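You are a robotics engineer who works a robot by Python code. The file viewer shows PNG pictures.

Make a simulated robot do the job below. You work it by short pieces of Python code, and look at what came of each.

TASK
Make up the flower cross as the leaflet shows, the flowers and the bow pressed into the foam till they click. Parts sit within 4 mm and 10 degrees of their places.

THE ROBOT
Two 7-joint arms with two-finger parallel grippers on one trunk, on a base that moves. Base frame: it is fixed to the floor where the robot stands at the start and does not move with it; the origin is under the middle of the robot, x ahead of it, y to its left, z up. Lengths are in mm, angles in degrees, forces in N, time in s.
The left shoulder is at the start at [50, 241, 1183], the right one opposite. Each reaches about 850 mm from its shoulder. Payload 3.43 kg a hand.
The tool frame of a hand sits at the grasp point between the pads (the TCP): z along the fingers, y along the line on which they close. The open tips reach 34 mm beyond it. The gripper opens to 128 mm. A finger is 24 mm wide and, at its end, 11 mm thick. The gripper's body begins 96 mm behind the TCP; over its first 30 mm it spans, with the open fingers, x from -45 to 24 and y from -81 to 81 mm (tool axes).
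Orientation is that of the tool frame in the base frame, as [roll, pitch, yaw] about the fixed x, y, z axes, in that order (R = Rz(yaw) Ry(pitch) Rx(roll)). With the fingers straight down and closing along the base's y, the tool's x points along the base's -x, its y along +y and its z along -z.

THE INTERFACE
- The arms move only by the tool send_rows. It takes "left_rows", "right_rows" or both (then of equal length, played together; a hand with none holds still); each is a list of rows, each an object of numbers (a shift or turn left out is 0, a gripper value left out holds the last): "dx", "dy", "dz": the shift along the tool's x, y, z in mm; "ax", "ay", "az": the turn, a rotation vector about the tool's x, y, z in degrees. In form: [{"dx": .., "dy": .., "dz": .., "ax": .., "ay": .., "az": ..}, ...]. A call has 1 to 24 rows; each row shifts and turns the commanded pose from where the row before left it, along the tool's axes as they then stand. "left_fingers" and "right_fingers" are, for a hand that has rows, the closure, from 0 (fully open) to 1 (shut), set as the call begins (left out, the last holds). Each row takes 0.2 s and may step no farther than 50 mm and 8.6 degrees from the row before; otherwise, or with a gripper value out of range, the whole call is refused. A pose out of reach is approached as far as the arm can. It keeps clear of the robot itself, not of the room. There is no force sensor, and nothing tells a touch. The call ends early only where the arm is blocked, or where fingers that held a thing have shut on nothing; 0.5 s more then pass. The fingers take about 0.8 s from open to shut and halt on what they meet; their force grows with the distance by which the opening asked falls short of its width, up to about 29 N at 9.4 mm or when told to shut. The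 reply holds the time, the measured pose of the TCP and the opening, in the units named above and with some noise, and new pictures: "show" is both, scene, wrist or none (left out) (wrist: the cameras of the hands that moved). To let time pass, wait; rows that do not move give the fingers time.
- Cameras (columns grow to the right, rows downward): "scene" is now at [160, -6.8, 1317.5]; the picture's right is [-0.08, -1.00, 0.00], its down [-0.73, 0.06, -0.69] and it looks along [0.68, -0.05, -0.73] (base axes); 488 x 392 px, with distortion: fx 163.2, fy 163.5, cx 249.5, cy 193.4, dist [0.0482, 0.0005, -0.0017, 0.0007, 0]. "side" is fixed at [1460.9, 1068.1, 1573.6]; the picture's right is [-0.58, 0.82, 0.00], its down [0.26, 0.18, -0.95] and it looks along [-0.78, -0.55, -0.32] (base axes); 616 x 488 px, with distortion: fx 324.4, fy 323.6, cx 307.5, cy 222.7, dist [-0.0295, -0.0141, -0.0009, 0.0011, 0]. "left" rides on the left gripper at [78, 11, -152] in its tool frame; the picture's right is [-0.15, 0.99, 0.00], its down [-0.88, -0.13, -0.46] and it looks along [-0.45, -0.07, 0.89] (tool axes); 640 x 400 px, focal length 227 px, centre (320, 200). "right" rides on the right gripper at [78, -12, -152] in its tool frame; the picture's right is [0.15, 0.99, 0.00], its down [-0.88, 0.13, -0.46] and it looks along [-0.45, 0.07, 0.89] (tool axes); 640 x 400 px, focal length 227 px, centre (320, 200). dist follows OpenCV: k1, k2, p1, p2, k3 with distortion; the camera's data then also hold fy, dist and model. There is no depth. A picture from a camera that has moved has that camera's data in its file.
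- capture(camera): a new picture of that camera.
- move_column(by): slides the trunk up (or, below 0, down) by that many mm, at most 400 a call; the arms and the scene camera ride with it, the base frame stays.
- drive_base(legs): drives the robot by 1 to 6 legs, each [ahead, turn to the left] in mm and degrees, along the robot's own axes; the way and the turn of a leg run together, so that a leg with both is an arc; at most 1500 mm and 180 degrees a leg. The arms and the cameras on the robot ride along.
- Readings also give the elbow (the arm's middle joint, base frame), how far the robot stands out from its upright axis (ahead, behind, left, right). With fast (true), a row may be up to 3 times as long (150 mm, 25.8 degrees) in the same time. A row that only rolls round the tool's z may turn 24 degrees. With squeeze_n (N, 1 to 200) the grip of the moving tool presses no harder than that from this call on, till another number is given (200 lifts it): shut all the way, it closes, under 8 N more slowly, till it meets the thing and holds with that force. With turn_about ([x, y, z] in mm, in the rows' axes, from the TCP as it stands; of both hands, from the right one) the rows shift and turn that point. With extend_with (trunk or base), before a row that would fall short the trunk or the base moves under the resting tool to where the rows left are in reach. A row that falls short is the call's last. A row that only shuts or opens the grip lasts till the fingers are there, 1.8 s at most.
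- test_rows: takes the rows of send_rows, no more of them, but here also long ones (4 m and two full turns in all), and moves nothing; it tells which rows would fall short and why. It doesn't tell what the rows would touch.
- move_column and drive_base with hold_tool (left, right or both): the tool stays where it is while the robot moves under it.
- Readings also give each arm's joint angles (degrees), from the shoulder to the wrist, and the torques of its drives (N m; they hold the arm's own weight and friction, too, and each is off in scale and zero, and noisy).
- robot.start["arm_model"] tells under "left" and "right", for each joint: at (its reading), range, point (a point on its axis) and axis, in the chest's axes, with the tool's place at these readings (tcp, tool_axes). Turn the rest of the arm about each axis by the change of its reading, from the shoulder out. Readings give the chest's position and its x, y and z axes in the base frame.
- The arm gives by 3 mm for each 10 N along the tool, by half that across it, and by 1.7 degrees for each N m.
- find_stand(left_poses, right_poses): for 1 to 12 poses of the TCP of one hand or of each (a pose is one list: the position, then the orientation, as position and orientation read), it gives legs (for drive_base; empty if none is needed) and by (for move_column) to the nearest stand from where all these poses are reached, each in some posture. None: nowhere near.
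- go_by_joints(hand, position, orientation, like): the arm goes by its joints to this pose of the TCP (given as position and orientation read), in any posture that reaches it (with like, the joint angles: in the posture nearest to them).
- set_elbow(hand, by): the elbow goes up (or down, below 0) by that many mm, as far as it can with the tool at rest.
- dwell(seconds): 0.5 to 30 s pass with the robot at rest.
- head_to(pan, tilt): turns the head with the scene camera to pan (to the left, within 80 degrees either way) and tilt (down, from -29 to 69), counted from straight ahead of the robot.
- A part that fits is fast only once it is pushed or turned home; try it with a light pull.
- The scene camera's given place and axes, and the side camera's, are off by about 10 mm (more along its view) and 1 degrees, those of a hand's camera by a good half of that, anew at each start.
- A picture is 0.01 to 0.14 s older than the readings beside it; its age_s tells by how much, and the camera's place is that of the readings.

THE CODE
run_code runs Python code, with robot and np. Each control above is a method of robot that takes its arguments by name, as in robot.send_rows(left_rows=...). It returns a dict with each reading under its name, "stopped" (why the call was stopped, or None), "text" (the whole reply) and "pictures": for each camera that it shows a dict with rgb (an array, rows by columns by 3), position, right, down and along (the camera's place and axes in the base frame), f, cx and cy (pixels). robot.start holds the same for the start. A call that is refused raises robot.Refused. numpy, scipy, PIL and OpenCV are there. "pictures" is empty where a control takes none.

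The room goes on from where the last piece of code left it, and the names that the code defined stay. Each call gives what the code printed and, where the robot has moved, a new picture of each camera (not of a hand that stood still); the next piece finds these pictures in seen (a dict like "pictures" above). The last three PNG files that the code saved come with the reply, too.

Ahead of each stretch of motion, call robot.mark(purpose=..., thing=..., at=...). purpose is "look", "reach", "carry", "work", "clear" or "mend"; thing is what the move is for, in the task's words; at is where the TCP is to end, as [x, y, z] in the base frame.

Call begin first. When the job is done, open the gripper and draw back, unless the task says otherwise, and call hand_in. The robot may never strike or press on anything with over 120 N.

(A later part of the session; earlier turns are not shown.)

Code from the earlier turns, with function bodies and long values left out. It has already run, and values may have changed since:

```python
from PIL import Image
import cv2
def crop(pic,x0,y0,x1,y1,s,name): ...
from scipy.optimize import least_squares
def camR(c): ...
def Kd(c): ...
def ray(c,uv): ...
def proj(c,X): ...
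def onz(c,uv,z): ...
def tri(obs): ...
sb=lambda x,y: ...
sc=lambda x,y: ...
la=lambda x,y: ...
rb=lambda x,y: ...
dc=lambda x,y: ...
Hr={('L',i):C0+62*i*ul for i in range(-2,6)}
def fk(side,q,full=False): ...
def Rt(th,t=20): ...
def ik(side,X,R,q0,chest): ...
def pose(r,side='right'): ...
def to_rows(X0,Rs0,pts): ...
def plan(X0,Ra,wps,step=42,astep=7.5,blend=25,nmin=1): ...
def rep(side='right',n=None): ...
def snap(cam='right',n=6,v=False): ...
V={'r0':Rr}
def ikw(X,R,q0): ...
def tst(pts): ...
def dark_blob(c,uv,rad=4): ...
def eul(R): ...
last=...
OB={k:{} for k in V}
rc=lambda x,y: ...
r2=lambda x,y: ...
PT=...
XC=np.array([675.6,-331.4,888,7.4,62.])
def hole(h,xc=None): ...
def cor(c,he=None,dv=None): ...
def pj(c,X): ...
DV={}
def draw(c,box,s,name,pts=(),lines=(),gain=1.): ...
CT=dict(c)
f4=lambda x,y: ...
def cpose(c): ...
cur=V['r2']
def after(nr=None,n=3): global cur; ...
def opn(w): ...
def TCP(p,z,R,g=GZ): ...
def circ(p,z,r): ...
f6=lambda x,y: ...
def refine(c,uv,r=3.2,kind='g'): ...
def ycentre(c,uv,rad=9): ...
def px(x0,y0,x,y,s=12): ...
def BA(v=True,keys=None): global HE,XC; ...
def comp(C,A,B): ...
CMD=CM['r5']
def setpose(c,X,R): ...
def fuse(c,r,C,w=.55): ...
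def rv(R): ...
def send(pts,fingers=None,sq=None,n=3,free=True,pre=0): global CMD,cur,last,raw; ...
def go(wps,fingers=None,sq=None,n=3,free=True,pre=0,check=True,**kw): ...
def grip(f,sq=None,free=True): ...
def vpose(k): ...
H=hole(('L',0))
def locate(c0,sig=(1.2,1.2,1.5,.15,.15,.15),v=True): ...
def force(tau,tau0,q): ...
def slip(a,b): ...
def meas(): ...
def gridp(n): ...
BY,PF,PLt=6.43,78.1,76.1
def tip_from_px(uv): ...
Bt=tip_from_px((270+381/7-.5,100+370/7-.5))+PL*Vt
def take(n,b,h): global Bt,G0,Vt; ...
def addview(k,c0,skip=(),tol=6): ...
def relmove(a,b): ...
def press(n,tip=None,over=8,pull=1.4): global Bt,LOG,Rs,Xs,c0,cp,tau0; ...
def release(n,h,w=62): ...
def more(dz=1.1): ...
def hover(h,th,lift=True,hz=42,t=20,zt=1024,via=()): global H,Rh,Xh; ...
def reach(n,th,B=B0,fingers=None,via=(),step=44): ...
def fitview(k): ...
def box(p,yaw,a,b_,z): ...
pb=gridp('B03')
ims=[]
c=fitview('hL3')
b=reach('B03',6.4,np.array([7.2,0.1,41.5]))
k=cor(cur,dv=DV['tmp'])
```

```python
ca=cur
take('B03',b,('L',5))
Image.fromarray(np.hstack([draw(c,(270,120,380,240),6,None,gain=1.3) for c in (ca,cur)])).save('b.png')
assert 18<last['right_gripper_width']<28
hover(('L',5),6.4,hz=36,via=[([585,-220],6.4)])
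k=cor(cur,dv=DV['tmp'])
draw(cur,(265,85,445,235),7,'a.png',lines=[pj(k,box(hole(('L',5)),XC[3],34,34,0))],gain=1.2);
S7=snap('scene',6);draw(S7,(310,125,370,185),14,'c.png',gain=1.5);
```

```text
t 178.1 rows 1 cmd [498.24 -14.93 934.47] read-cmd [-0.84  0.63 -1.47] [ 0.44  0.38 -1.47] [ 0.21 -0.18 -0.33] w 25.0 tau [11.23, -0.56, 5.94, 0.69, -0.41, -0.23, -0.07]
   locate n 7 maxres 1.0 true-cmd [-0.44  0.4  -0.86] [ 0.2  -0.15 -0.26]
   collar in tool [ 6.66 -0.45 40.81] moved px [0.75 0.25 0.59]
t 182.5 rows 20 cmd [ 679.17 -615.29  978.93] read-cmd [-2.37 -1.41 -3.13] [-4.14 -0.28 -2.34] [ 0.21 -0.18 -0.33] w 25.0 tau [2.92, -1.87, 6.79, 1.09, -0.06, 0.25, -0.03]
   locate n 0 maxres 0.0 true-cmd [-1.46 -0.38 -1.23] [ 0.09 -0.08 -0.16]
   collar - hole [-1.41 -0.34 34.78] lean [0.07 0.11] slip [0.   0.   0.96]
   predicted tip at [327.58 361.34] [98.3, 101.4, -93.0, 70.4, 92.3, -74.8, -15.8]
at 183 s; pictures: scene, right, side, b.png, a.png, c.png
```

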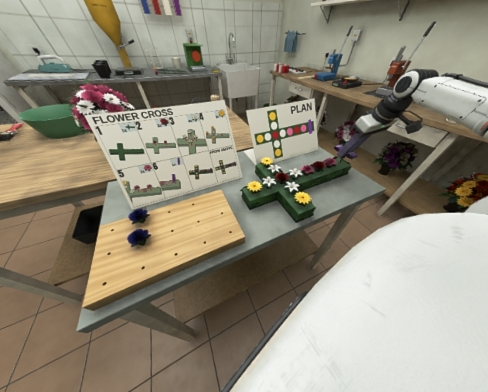

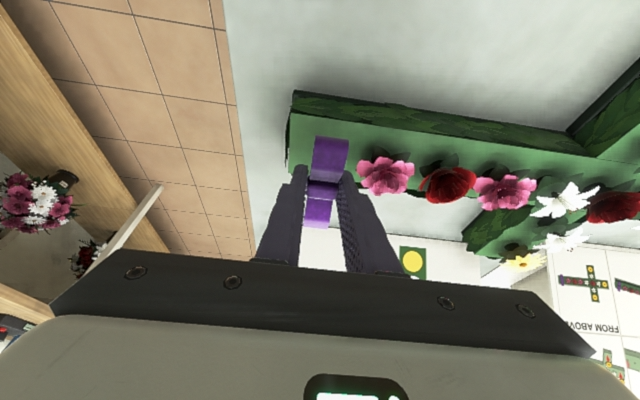

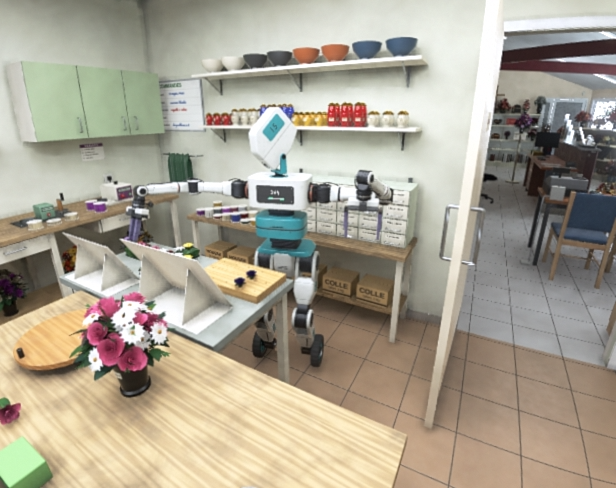

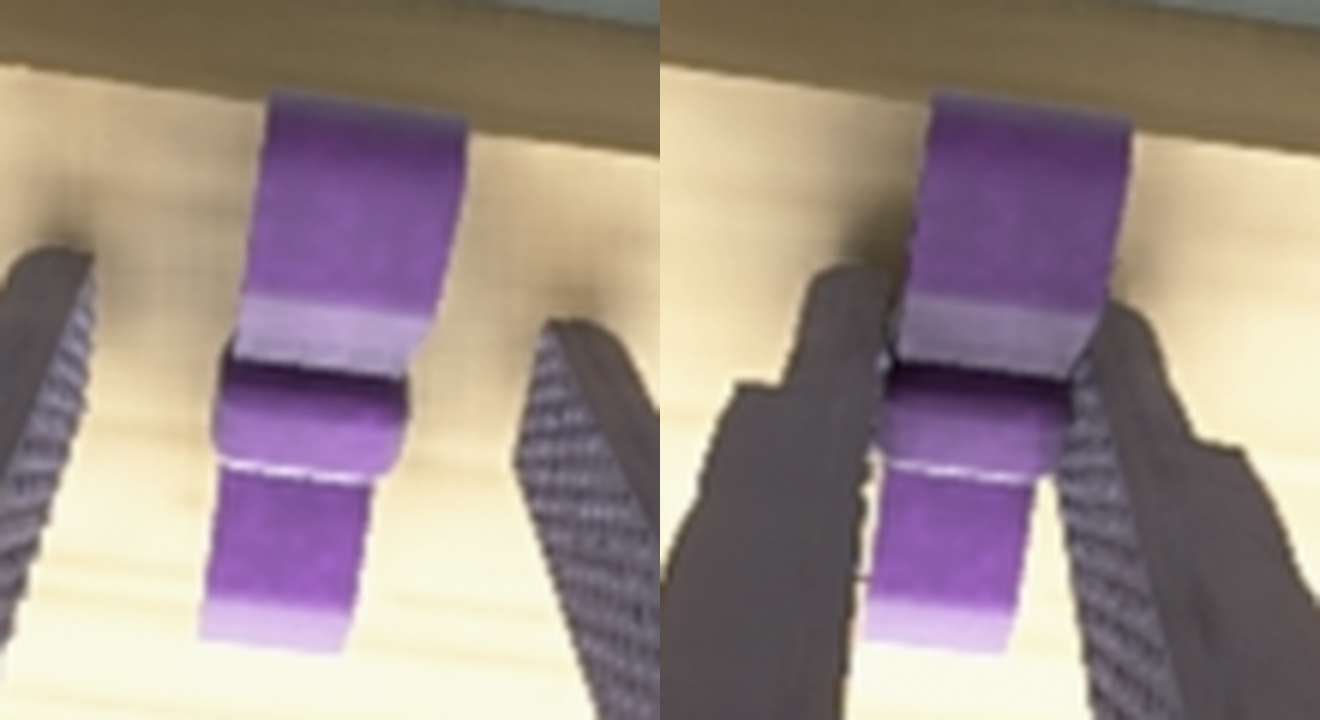

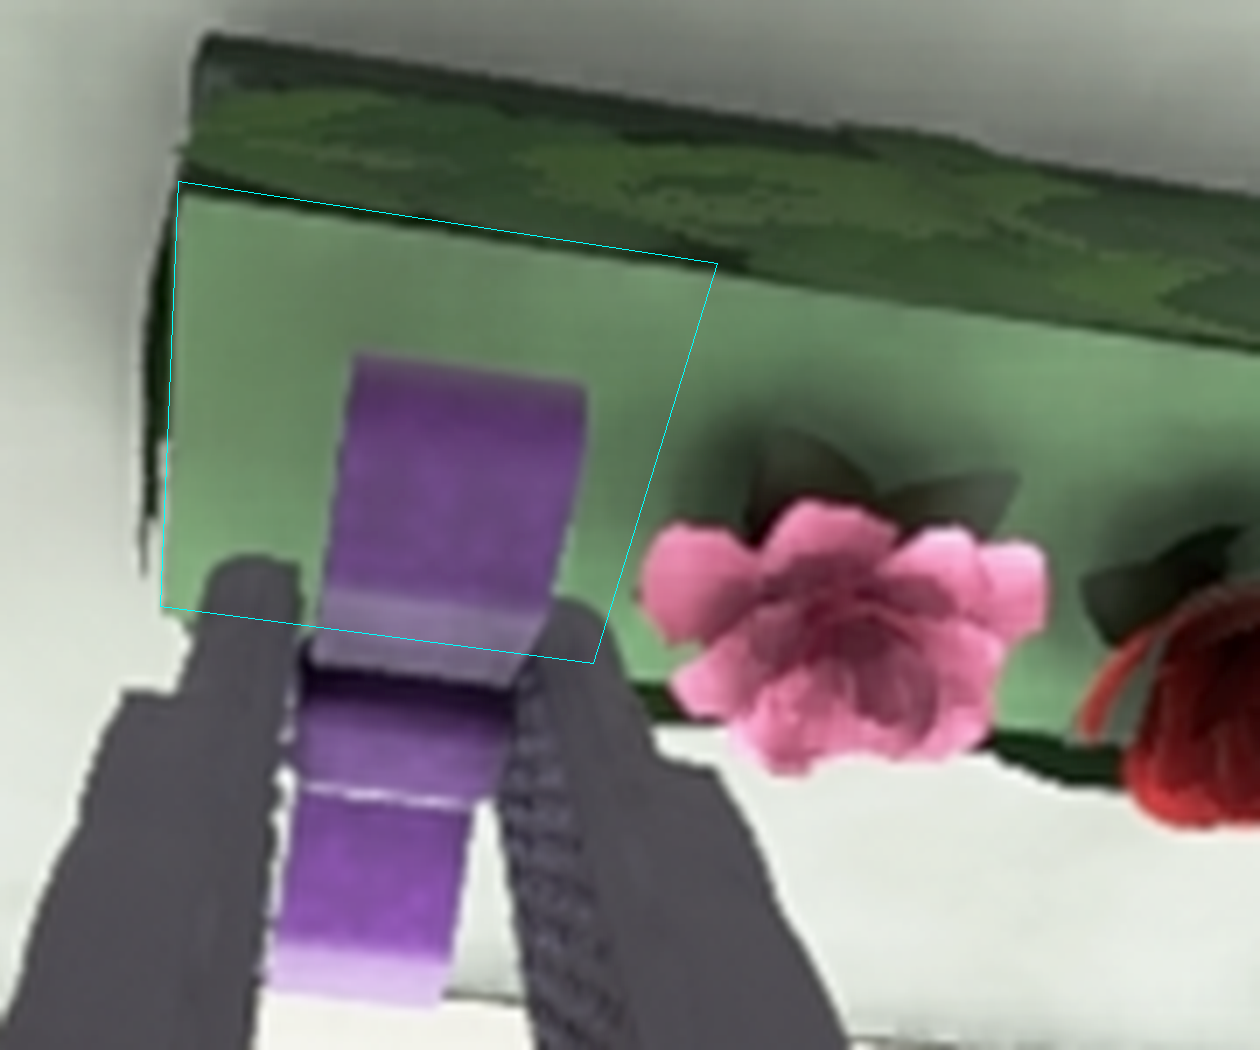

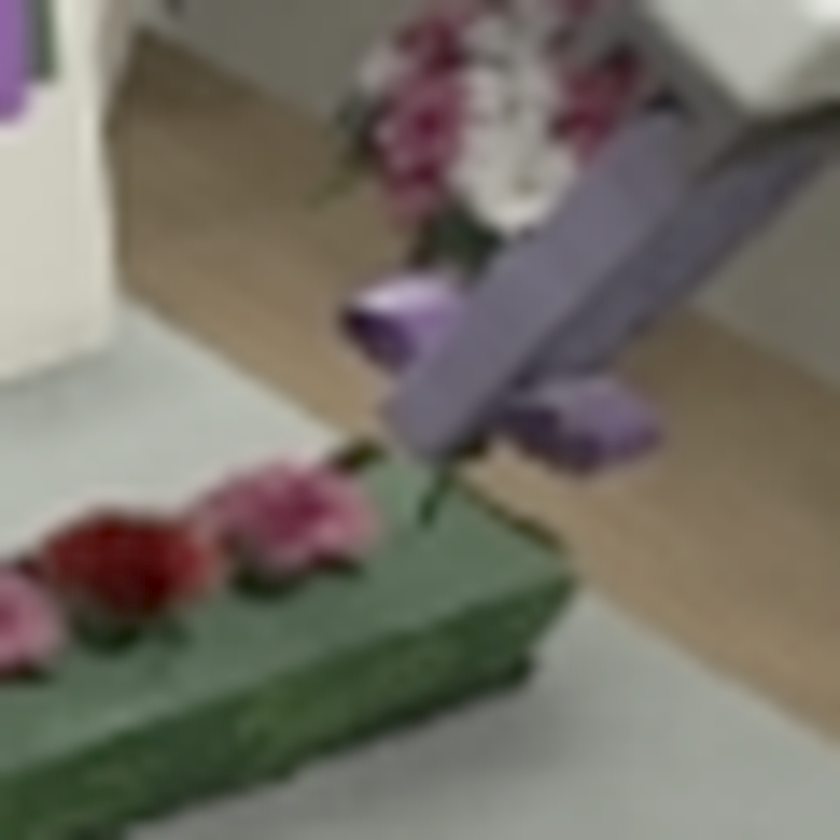

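```python
from scipy.ndimage import map_coordinates
an=np.radians(XC[3]);UF=np.array([np.cos(an),np.sin(an),0]);UL=np.array([np.sin(an),-np.cos(an),0])
EDG={'near':(-UF,34,UL,np.arange(45,318,6)),'far':(UF,34,UL,np.arange(45,322,3)),'end':(UL,324.2,UF,np.arange(-30,31,3)),'arm':(UL,34,UF,np.arange(-145,-40,4))}
def edgepts(c0,k):
    out=[];im=c0['rgb'].astype(float)
    for nm,(nv,d,tv,ts) in EDG.items():
        for t in ts:
            X=XC[:3]+nv*d+tv*t
            if (X-k['position'])@k['along']<40:continue
            u=pj(k,X)
            if not(8<u[0]<632 and 8<u[1]<240):continue
            e=pj(k,X+tv)-u;n=np.array([e[1],-e[0]])/np.linalg.norm(e)
            if n@(pj(k,X+nv)-u)<0:n=-n
            s=np.arange(-6,6.01,.25);Pp=u+s[:,None]*n
            pr=np.array([map_coordinates(im[:,:,i],[Pp[:,1],Pp[:,0]],order=1) for i in range(3)]).T
            ins=pr[:8].mean(0)
            if not(ins[1]-ins[0]>18 and ins[1]-ins[2]>18 and ins[1]>85 and pr[:8].std(0).max()<3):continue
            dd=np.linalg.norm(pr-ins,axis=1)
            if dd.max()<60:continue
            i=np.argmax(dd>45);pk=dd[i:i+7].max()
            if pk<70:continue
            j=np.argmax(dd>pk/2);sx=s[j-1]+.25*(pk/2-dd[j-1])/(dd[j]-dd[j-1])
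            if abs(sx)<3.5:out.append((nm,u+sx*n))
    return out
def eres(k,E):
    U=np.array([e[1] for e in E]);v=np.c_[(U-[320,200])/k['f'],np.ones(len(U))]@camR(k).T
    W=k['position']+v*((XC[2]-k['position'][2])/v[:,2:])-XC[:3]
    return np.array([w@EDG[e[0]][0]-EDG[e[0]][1] for w,e in zip(W,E)])
def esum(k,E):
    r=eres(k,E);nm=np.array([e[0] for e in E]);return {n:(int((nm==n).sum()),float(np.median(r[nm==n]).round(2)),float(r[nm==n].std().round(2))) for n in EDG if (nm==n).any()}
for kk in ('hL3','r6','hA-1','hA1'):
    k=fitview(kk);print(kk,esum(k,edgepts(V[kk],k)))
k=cor(cur);E=edgepts(cur,k);print('now',esum(k,E))
draw(cur,(270,60,640,240),4,'a.png',[e[1] for e in E]);
```

```text
hL3 {'near': (46, 0.09, 0.11), 'far': (74, 0.17, 0.84), 'end': (21, 0.11, 0.34), 'arm': (8, 0.04, 0.04)}
r6 {'near': (41, 0.03, 0.12), 'far': (89, 0.13, 0.44), 'end': (7, -0.17, 0.21), 'arm': (16, -0.01, 0.07)}
hA-1 {'near': (45, 0.14, 0.45), 'far': (52, 0.22, 0.75), 'end': (16, 0.08, 0.26), 'arm': (27, 0.14, 0.13)}
hA1 {'near': (35, 0.04, 0.06), 'far': (71, 0.07, 0.19), 'end': (4, -0.28, 0.21), 'arm': (3, -0.01, 0.03)}
now {'near': (46, -1.37, 0.27), 'far': (6, 2.34, 1.98), 'end': (18, -0.14, 0.36), 'arm': (7, -2.36, 0.14)}
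at 183 s; pictures: a.png
```

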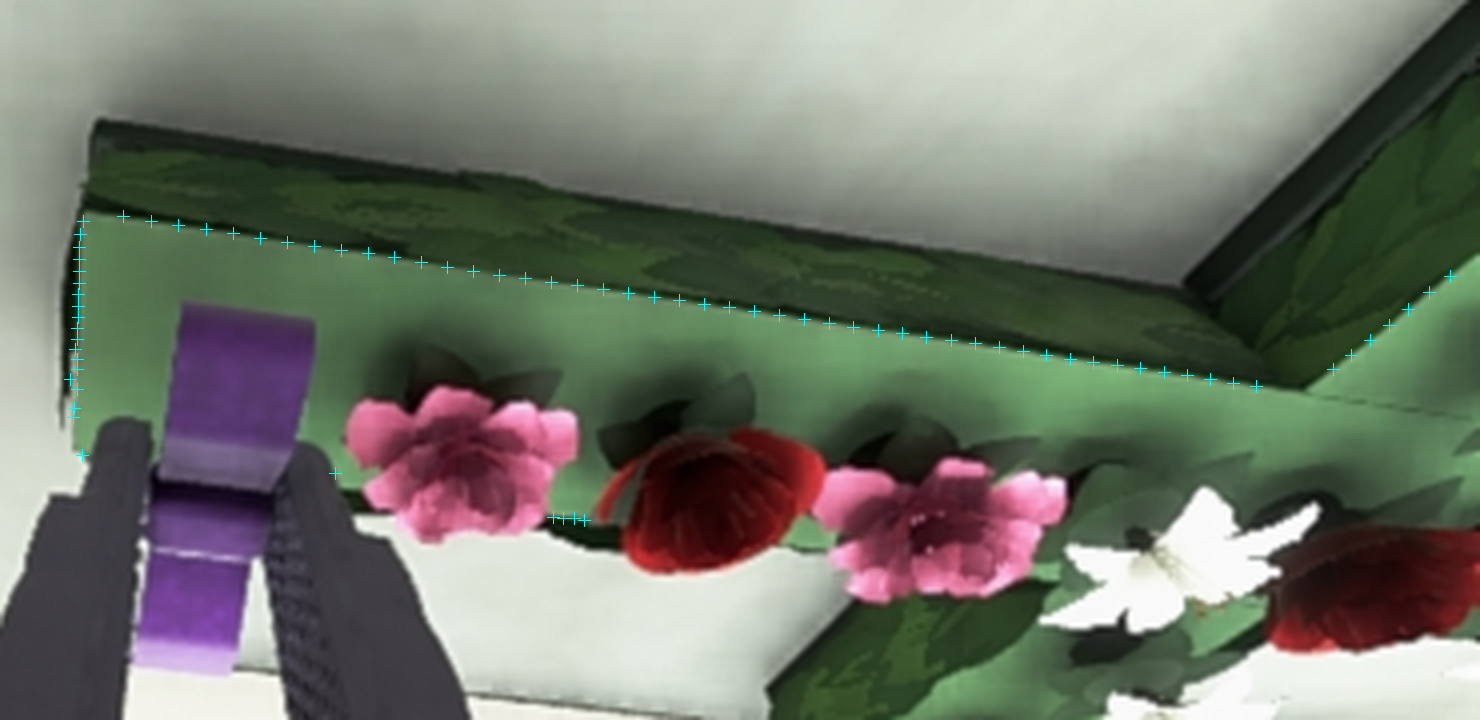

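```python
locate_h=locate
def locate(c0,sig=(1.5,1.5,1.5,.15,.15,.15),v=True):
    V['tmp']=c0;d=np.zeros(6)
    for it in range(2):
        E=edgepts(c0,cor(c0,dv=d));s=np.array([{'near':.25,'far':.4,'end':.4,'arm':.3}[e[0]] for e in E])
        d=least_squares(lambda d:np.r_[d/np.array(sig),(eres(cor(c0,dv=d),E)-.07)/s],d,loss='cauchy',f_scale=2 if it else 6).x
    DV['tmp']=d;X,R=vpose('tmp')
    if v:print('   edges',esum(cor(c0,dv=d),E),'true-cmd',X-CMD[0],rv(R@CMD[1].T))
    return X,R
def slip(a,b):
    f=lambda c:cv2.resize(c['rgb'],None,fx=4,fy=4,interpolation=cv2.INTER_CUBIC).astype(np.float32)
    A,B=f(a),f(b);T=A[150*4:215*4,314*4:330*4];W=B[140*4:225*4,310*4:334*4]
    m=cv2.matchTemplate(W,T,cv2.TM_CCOEFF_NORMED);j,i=np.unravel_index(m.argmax(),m.shape)
    return np.array([i/4-4,j/4-10,m.max()])
Bt[1]=-0.1
Xh,Rh=locate(cur);o=Xh+Rh@Bt-H;print('collar - hole',o)
if np.linalg.norm(o[:2])<4: ok=press('B03',over=7,pull=1.4)
draw(cur,(255,90,425,240),6,'a.png',gain=1.2);
```

```text
edges {'near': (46, 0.06, 0.15), 'far': (8, 0.07, 0.66), 'end': (16, 0.09, 0.31), 'arm': (4, 0.1, 0.16)} true-cmd [-2.09 -0.96 -3.2 ] [ 0.16  0.02 -0.31]
collar - hole [-2.14 -0.55 32.8 ]
t 183.6 rows 4 cmd [ 680.78 -614.97  958.93] read-cmd [-2.98 -0.83 -1.43] [-2.5   0.59 -1.81] [ 0.22 -0.28 -0.33] w 25.0 tau [2.53, -2.33, 6.35, 0.44, -0.06, 0.09, -0.05]
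t 184.8 rows 4 cmd [ 680.78 -614.97  935.93] read-cmd [-2.18 -0.03  6.97] [-1.37 -0.03  6.92] [ 0.15 -0.49 -0.27] w 25.0 tau [-0.31, -2.81, 1.41, 1.35, 0.24, -0.7, -0.02]
t 185.6 rows 3 cmd [ 680.78 -614.97  944.29] read-cmd [-2.08 -0.13 -1.39] [-2.86 -0.   -1.96] [ 0.23 -0.38 -0.23] w 25.0 tau [2.44, -2.35, 6.74, 0.92, -0.04, 0.12, -0.02]
[[ 16.    -0.64   0.48  14.3    1.59  -0.66  -2.25   0.  ]
 [ -7.     0.39   0.    -0.89   3.79   1.61 -15.96   0.  ]
 [  1.36   0.33   0.08  -0.85   0.94   0.03  -1.37   0.  ]] moved under the pull [ 0.1   0.01 -0.09]
HOLDS
at 186 s; pictures: scene, right, side, a.png
```

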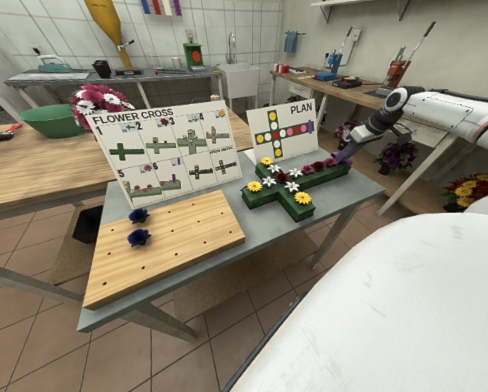

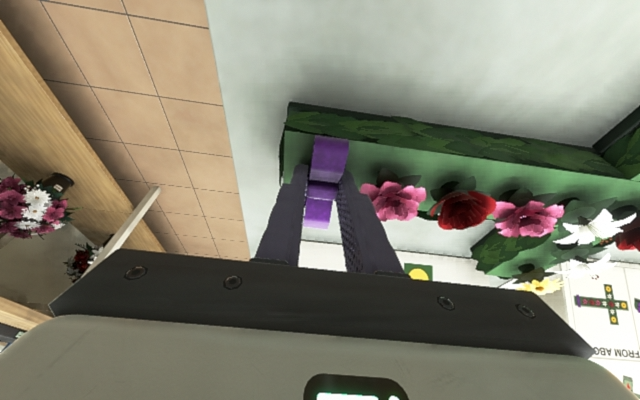

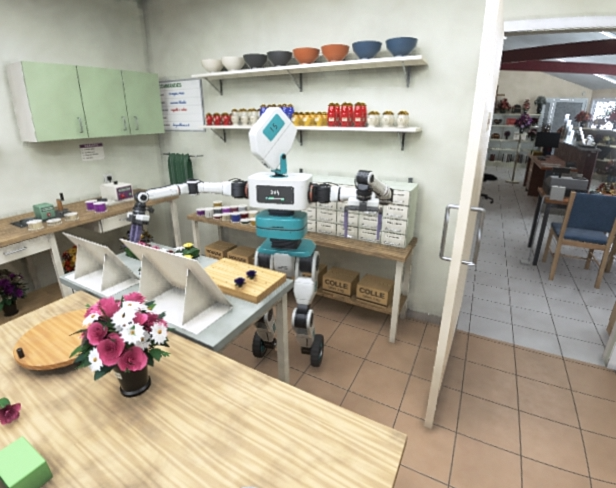

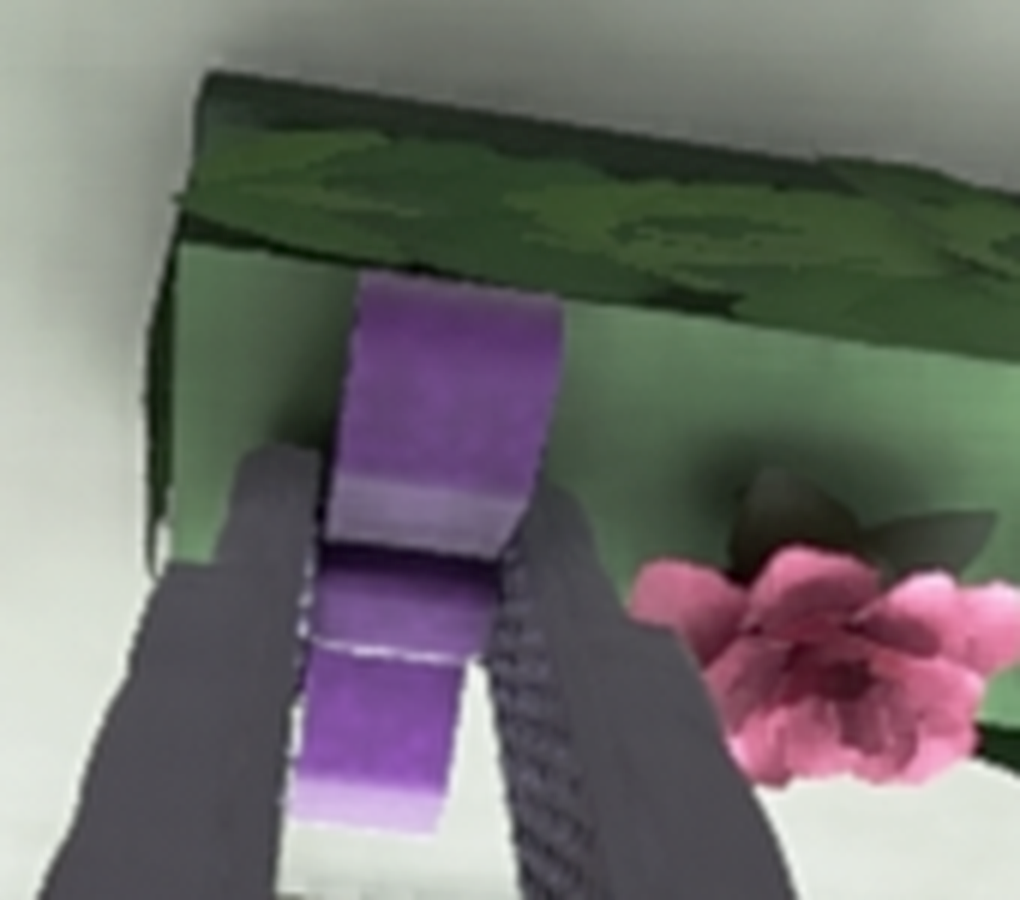

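```python
ok=more(1.2)
for uv in ((280.3,184.5),(290.5,184),(295,165.5)):
    o,v=ray(cor(CT),uv);q=o+v*(12-o[0])/v[0];print(q,'height over foam',(q-Bt)@Vt)
```

```text
t 186.0 rows 1 cmd [ 680.78 -614.97  945.49] read-cmd [-2.08 -0.13 -2.59] [-2.76 -0.02 -3.07] [ 0.23 -0.38 -0.23] w 25.0 tau [3.28, -2.38, 7.63, 0.62, -0.08, 0.35, 0.0]
[ 2.56  0.42  0.09 -0.91  1.1  -0.61  1.14  0.  ] moved [ 0.01 -0.02 -0.01] dF [ 0.16 -0.64  2.51]
[ 12.   -29.25 -12.41] height over foam 48.02075475127946
[ 12.   -23.02  -9.49] height over foam 45.29641778960336
[ 12.   -23.46  28.66] height over foam 9.48452645657841
at 186 s; pictures: scene, side
```

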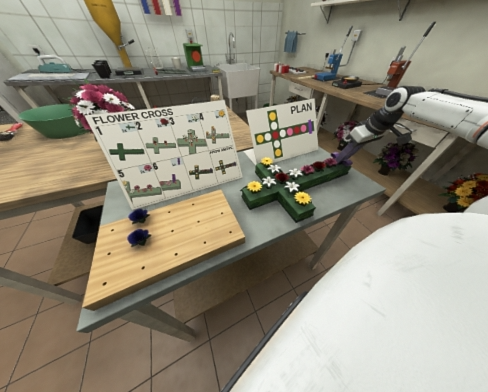

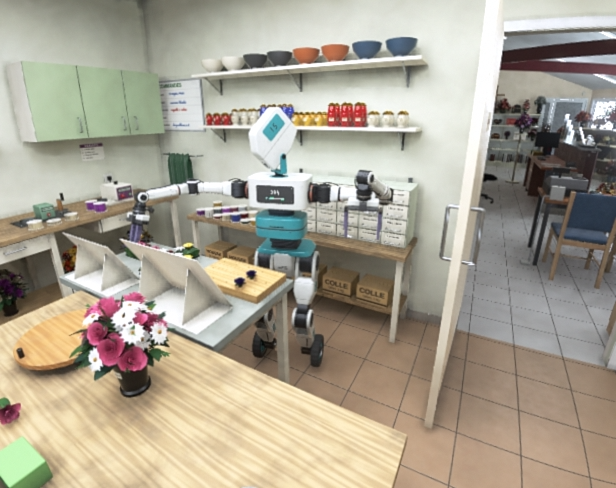

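```python
up=release('B03',('L',5),w=36)
X,R=locate(cur);print(X+R@Bt-H)
if up>0.4:
    robot.mark(purpose='clear',thing='bow',at=[560,-480,1100])
    go([(CMD[0]+[0,0,55],CMD[1])],step=25)
    V['e0']=cur
    go([([560,-480,1100],CMD[1])],fingers=0.0,n=8)
    V['e1']=cur
    draw(cur,(150,90,590,260),3.4,'a.png',gain=1.2)
    S8=snap('scene',8);draw(S8,(230,90,370,230),8,'b.png',gain=1.2)
```

```text
t 186.8 rows 1 cmd [ 680.78 -614.97  945.49] read-cmd [-1.78 -1.13 -1.39] [-2.62 -0.47 -1.29] [ 0.32 -0.37 -0.2 ] w 36.0 tau [3.29, -3.23, 6.52, 0.5, 0.02, 0.22, -0.05]
   on release hand moved [-0.01 -0.09  1.24] pull was [-2.27 -0.31  3.55] flower px [ 0.5  -1.    0.98]
   edges {'near': (37, 0.05, 0.11), 'far': (5, 0.09, 0.2), 'end': (3, 0.05, 0.06)} true-cmd [-1.57 -0.94 -1.96] [ 0.17 -0.3  -0.27]
[ 0.23 -0.19  0.65]
t 188.0 rows 4 cmd [ 680.78 -614.97 1000.49] read-cmd [-2.68 -1.33 -2.89] [-3.45 -0.17 -2.62] [ 0.23 -0.38 -0.23] w 36.0 tau [3.06, -3.51, 6.46, 0.83, 0.02, 0.25, -0.1]
t 189.9 rows 7 cmd [ 560. -480. 1100.] read-cmd [-1.3  0.6 -1.2] [-1.1  -0.4  -1.21] [ 0.1  -0.09 -0.17] w 127.7 tau [0.45, -4.04, 5.77, -0.16, -0.25, 0.2, -0.12]
at 190 s; pictures: scene, right, side, a.png, b.png
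```

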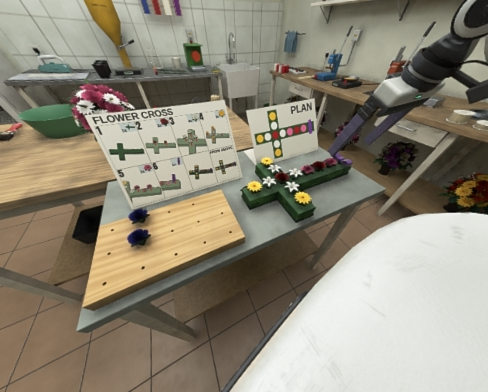

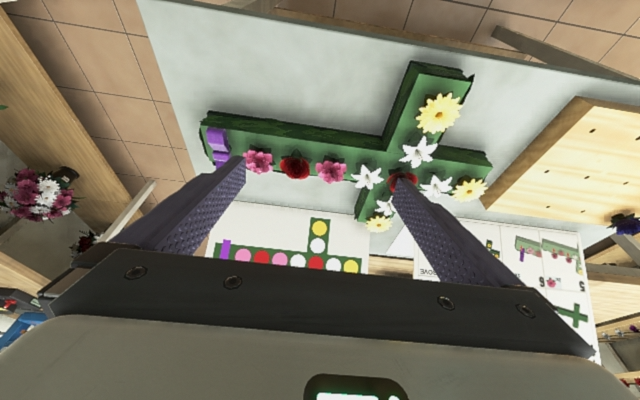

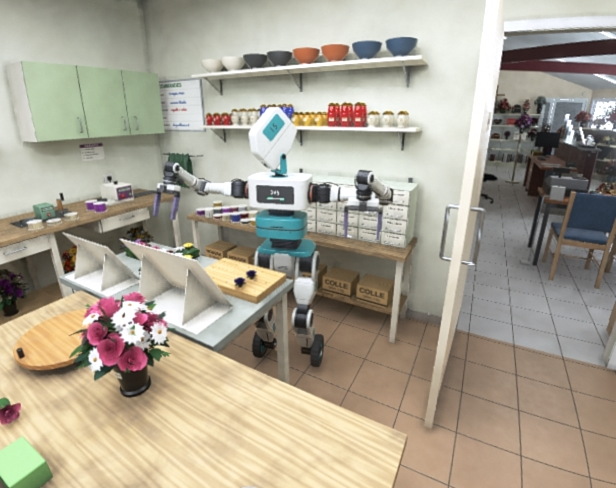

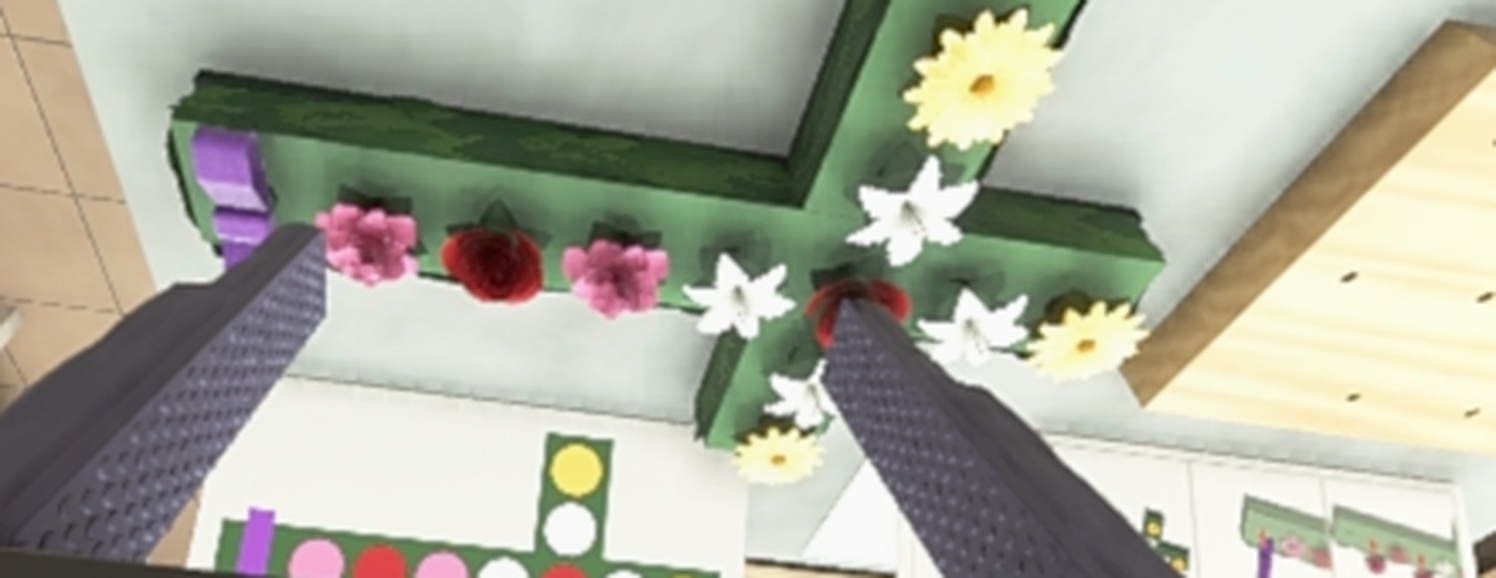

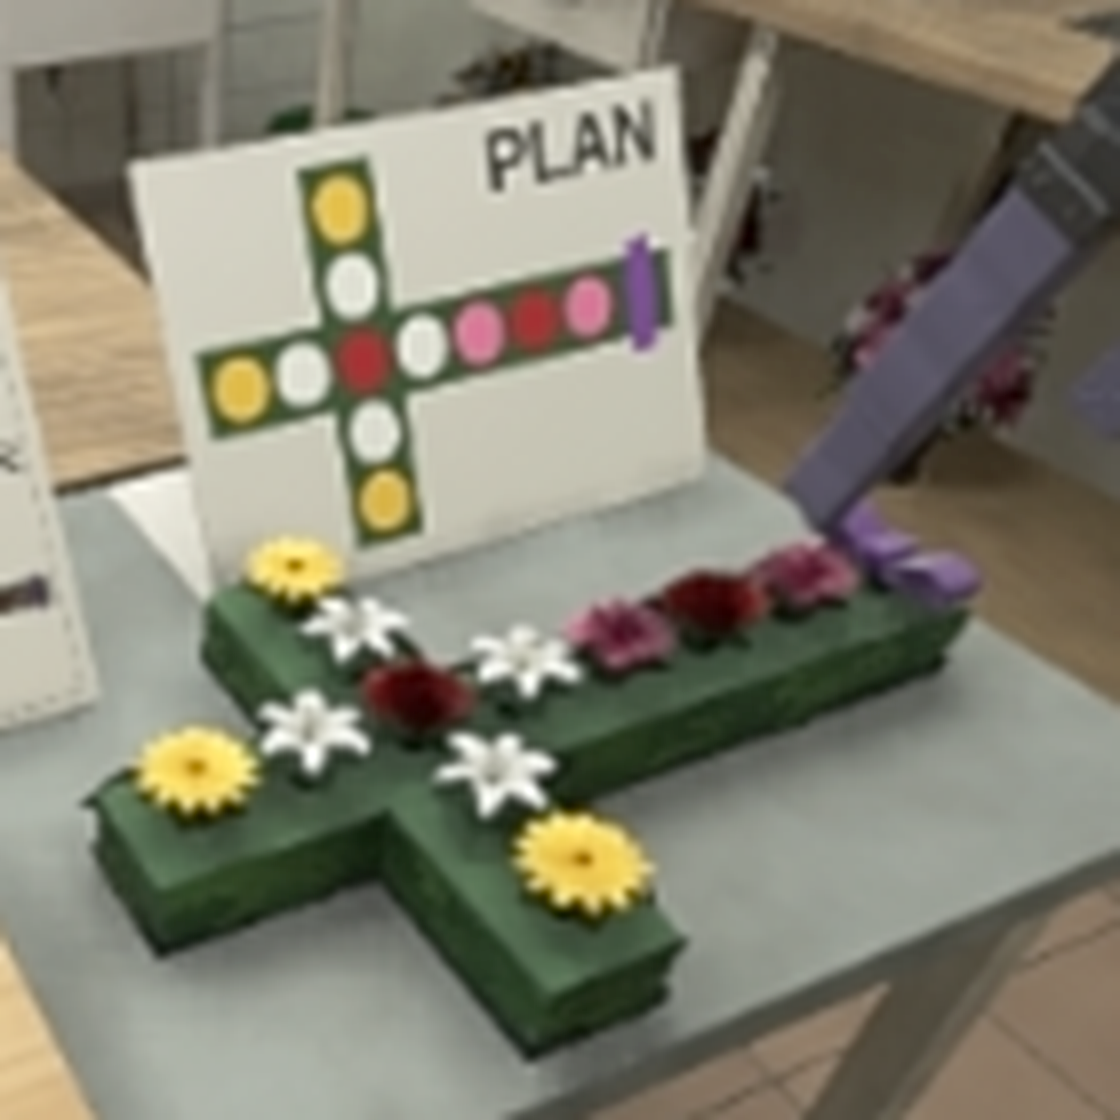

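```python
locate(V['e1']);k=cor(V['e1'],dv=DV['tmp'])
draw(V['e1'],(190,85,500,245),5,'a.png',[pj(k,hole(h)+[0,0,29.5]) for h in Hr if h!=('L',5)],[pj(k,circ(hole(h),XC[2]+29,25)) for h in Hr if h!=('L',5)]+[pj(k,box(hole(('L',5)),XC[3],45,10.5,28))])
for n in ('Ya','Yb','Yc'):
    u=ycentre(V['e1'],pj(k,PT[n]),7);print(n,None if u is None else onz(k,u,PT[n][2])-PT[n])
locate(V['e0']);k=cor(V['e0'],dv=DV['tmp'])
draw(V['e0'],(280,80,400,200),7,'b.png',lines=[pj(k,box(hole(('L',5)),XC[3],45,10.5,28)),pj(k,box(hole(('L',5)),XC[3],7,12,28))]);
```

```text
edges {'near': (24, 0.05, 0.18), 'far': (3, 0.19, 1.85), 'end': (4, 0.12, 0.29), 'arm': (23, 0.05, 0.15)} true-cmd [-1.21 -0.04 -1.09] [ 0.12 -0.03 -0.11]
Ya [1.26 0.39 0.  ]
Yb [-0.17  0.47  0.  ]
Yc [0.54 1.06 0.  ]
   edges {'near': (36, 0.11, 0.15), 'far': (22, 0.09, 0.54), 'end': (19, -0.01, 0.9), 'arm': (10, 0.04, 0.19)} true-cmd [ 118.74 -135.68 -101.72] [ 0.07 -0.15 -0.25]
at 190 s; pictures: a.png, b.png
```

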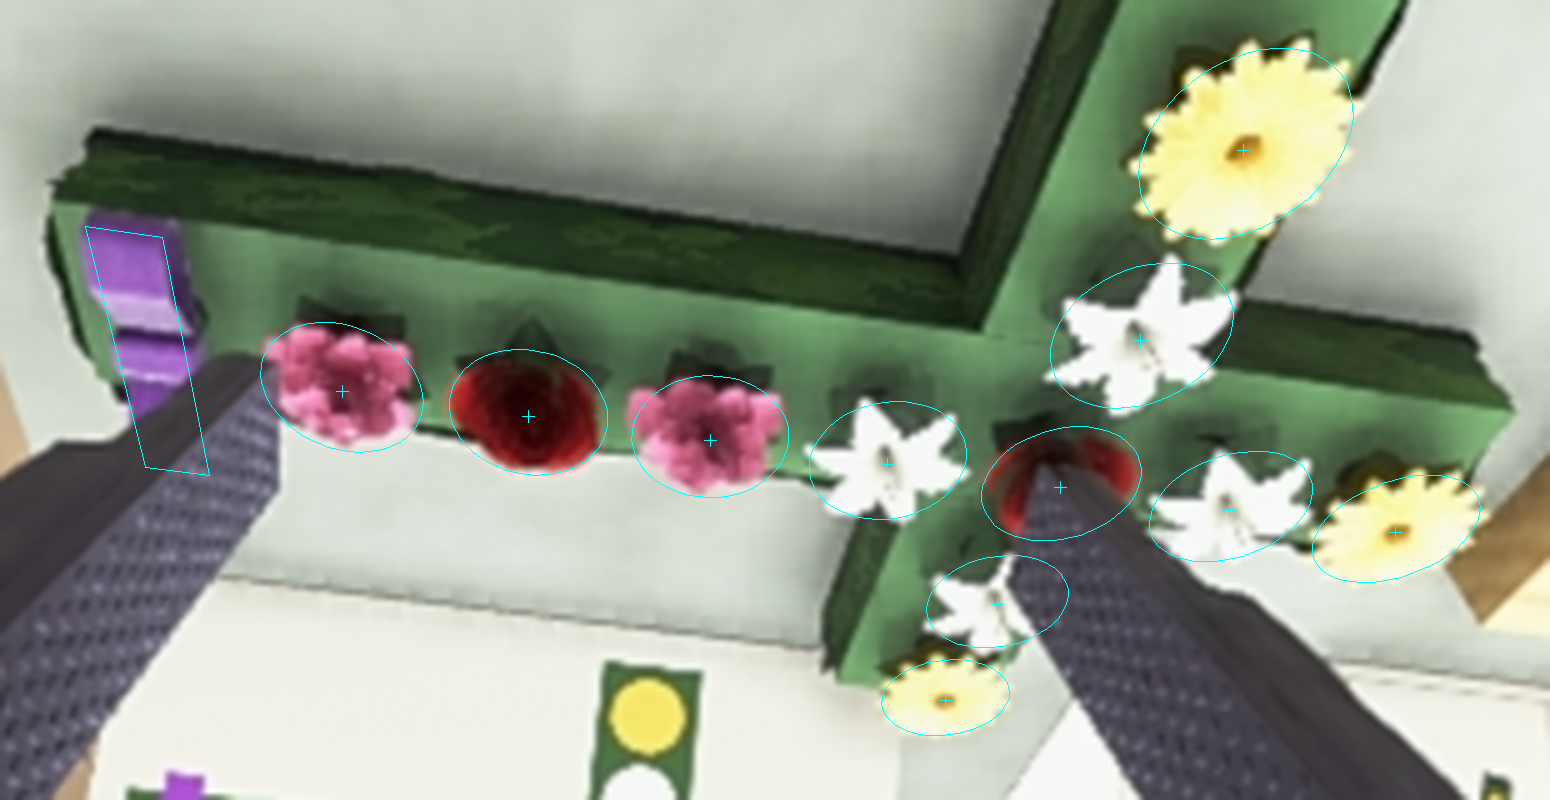

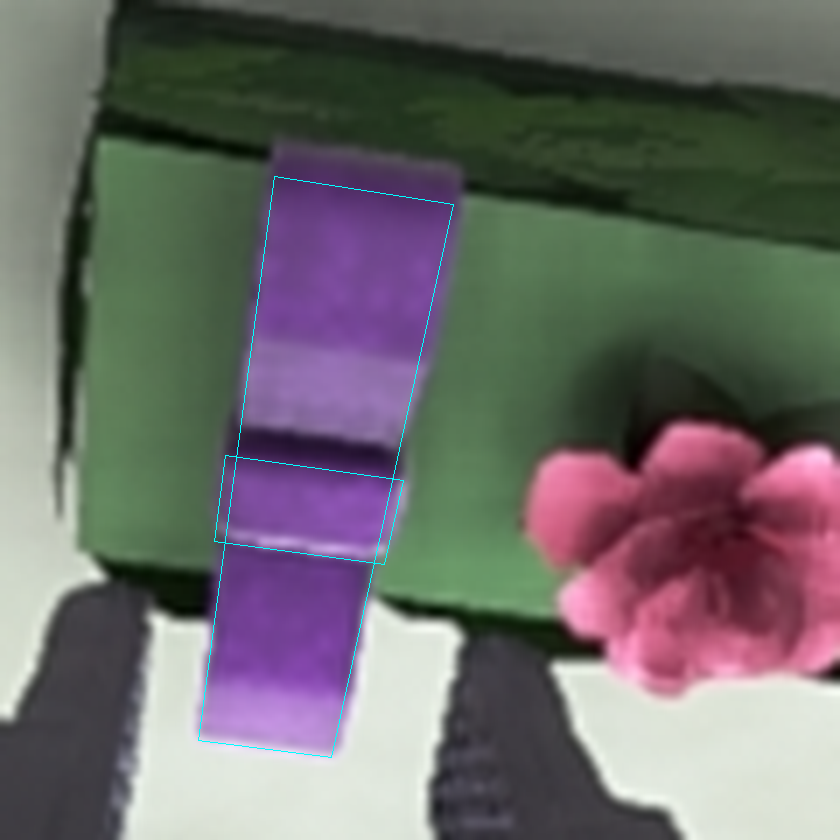

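Request:
hand_in()

```text
Handed in.
```

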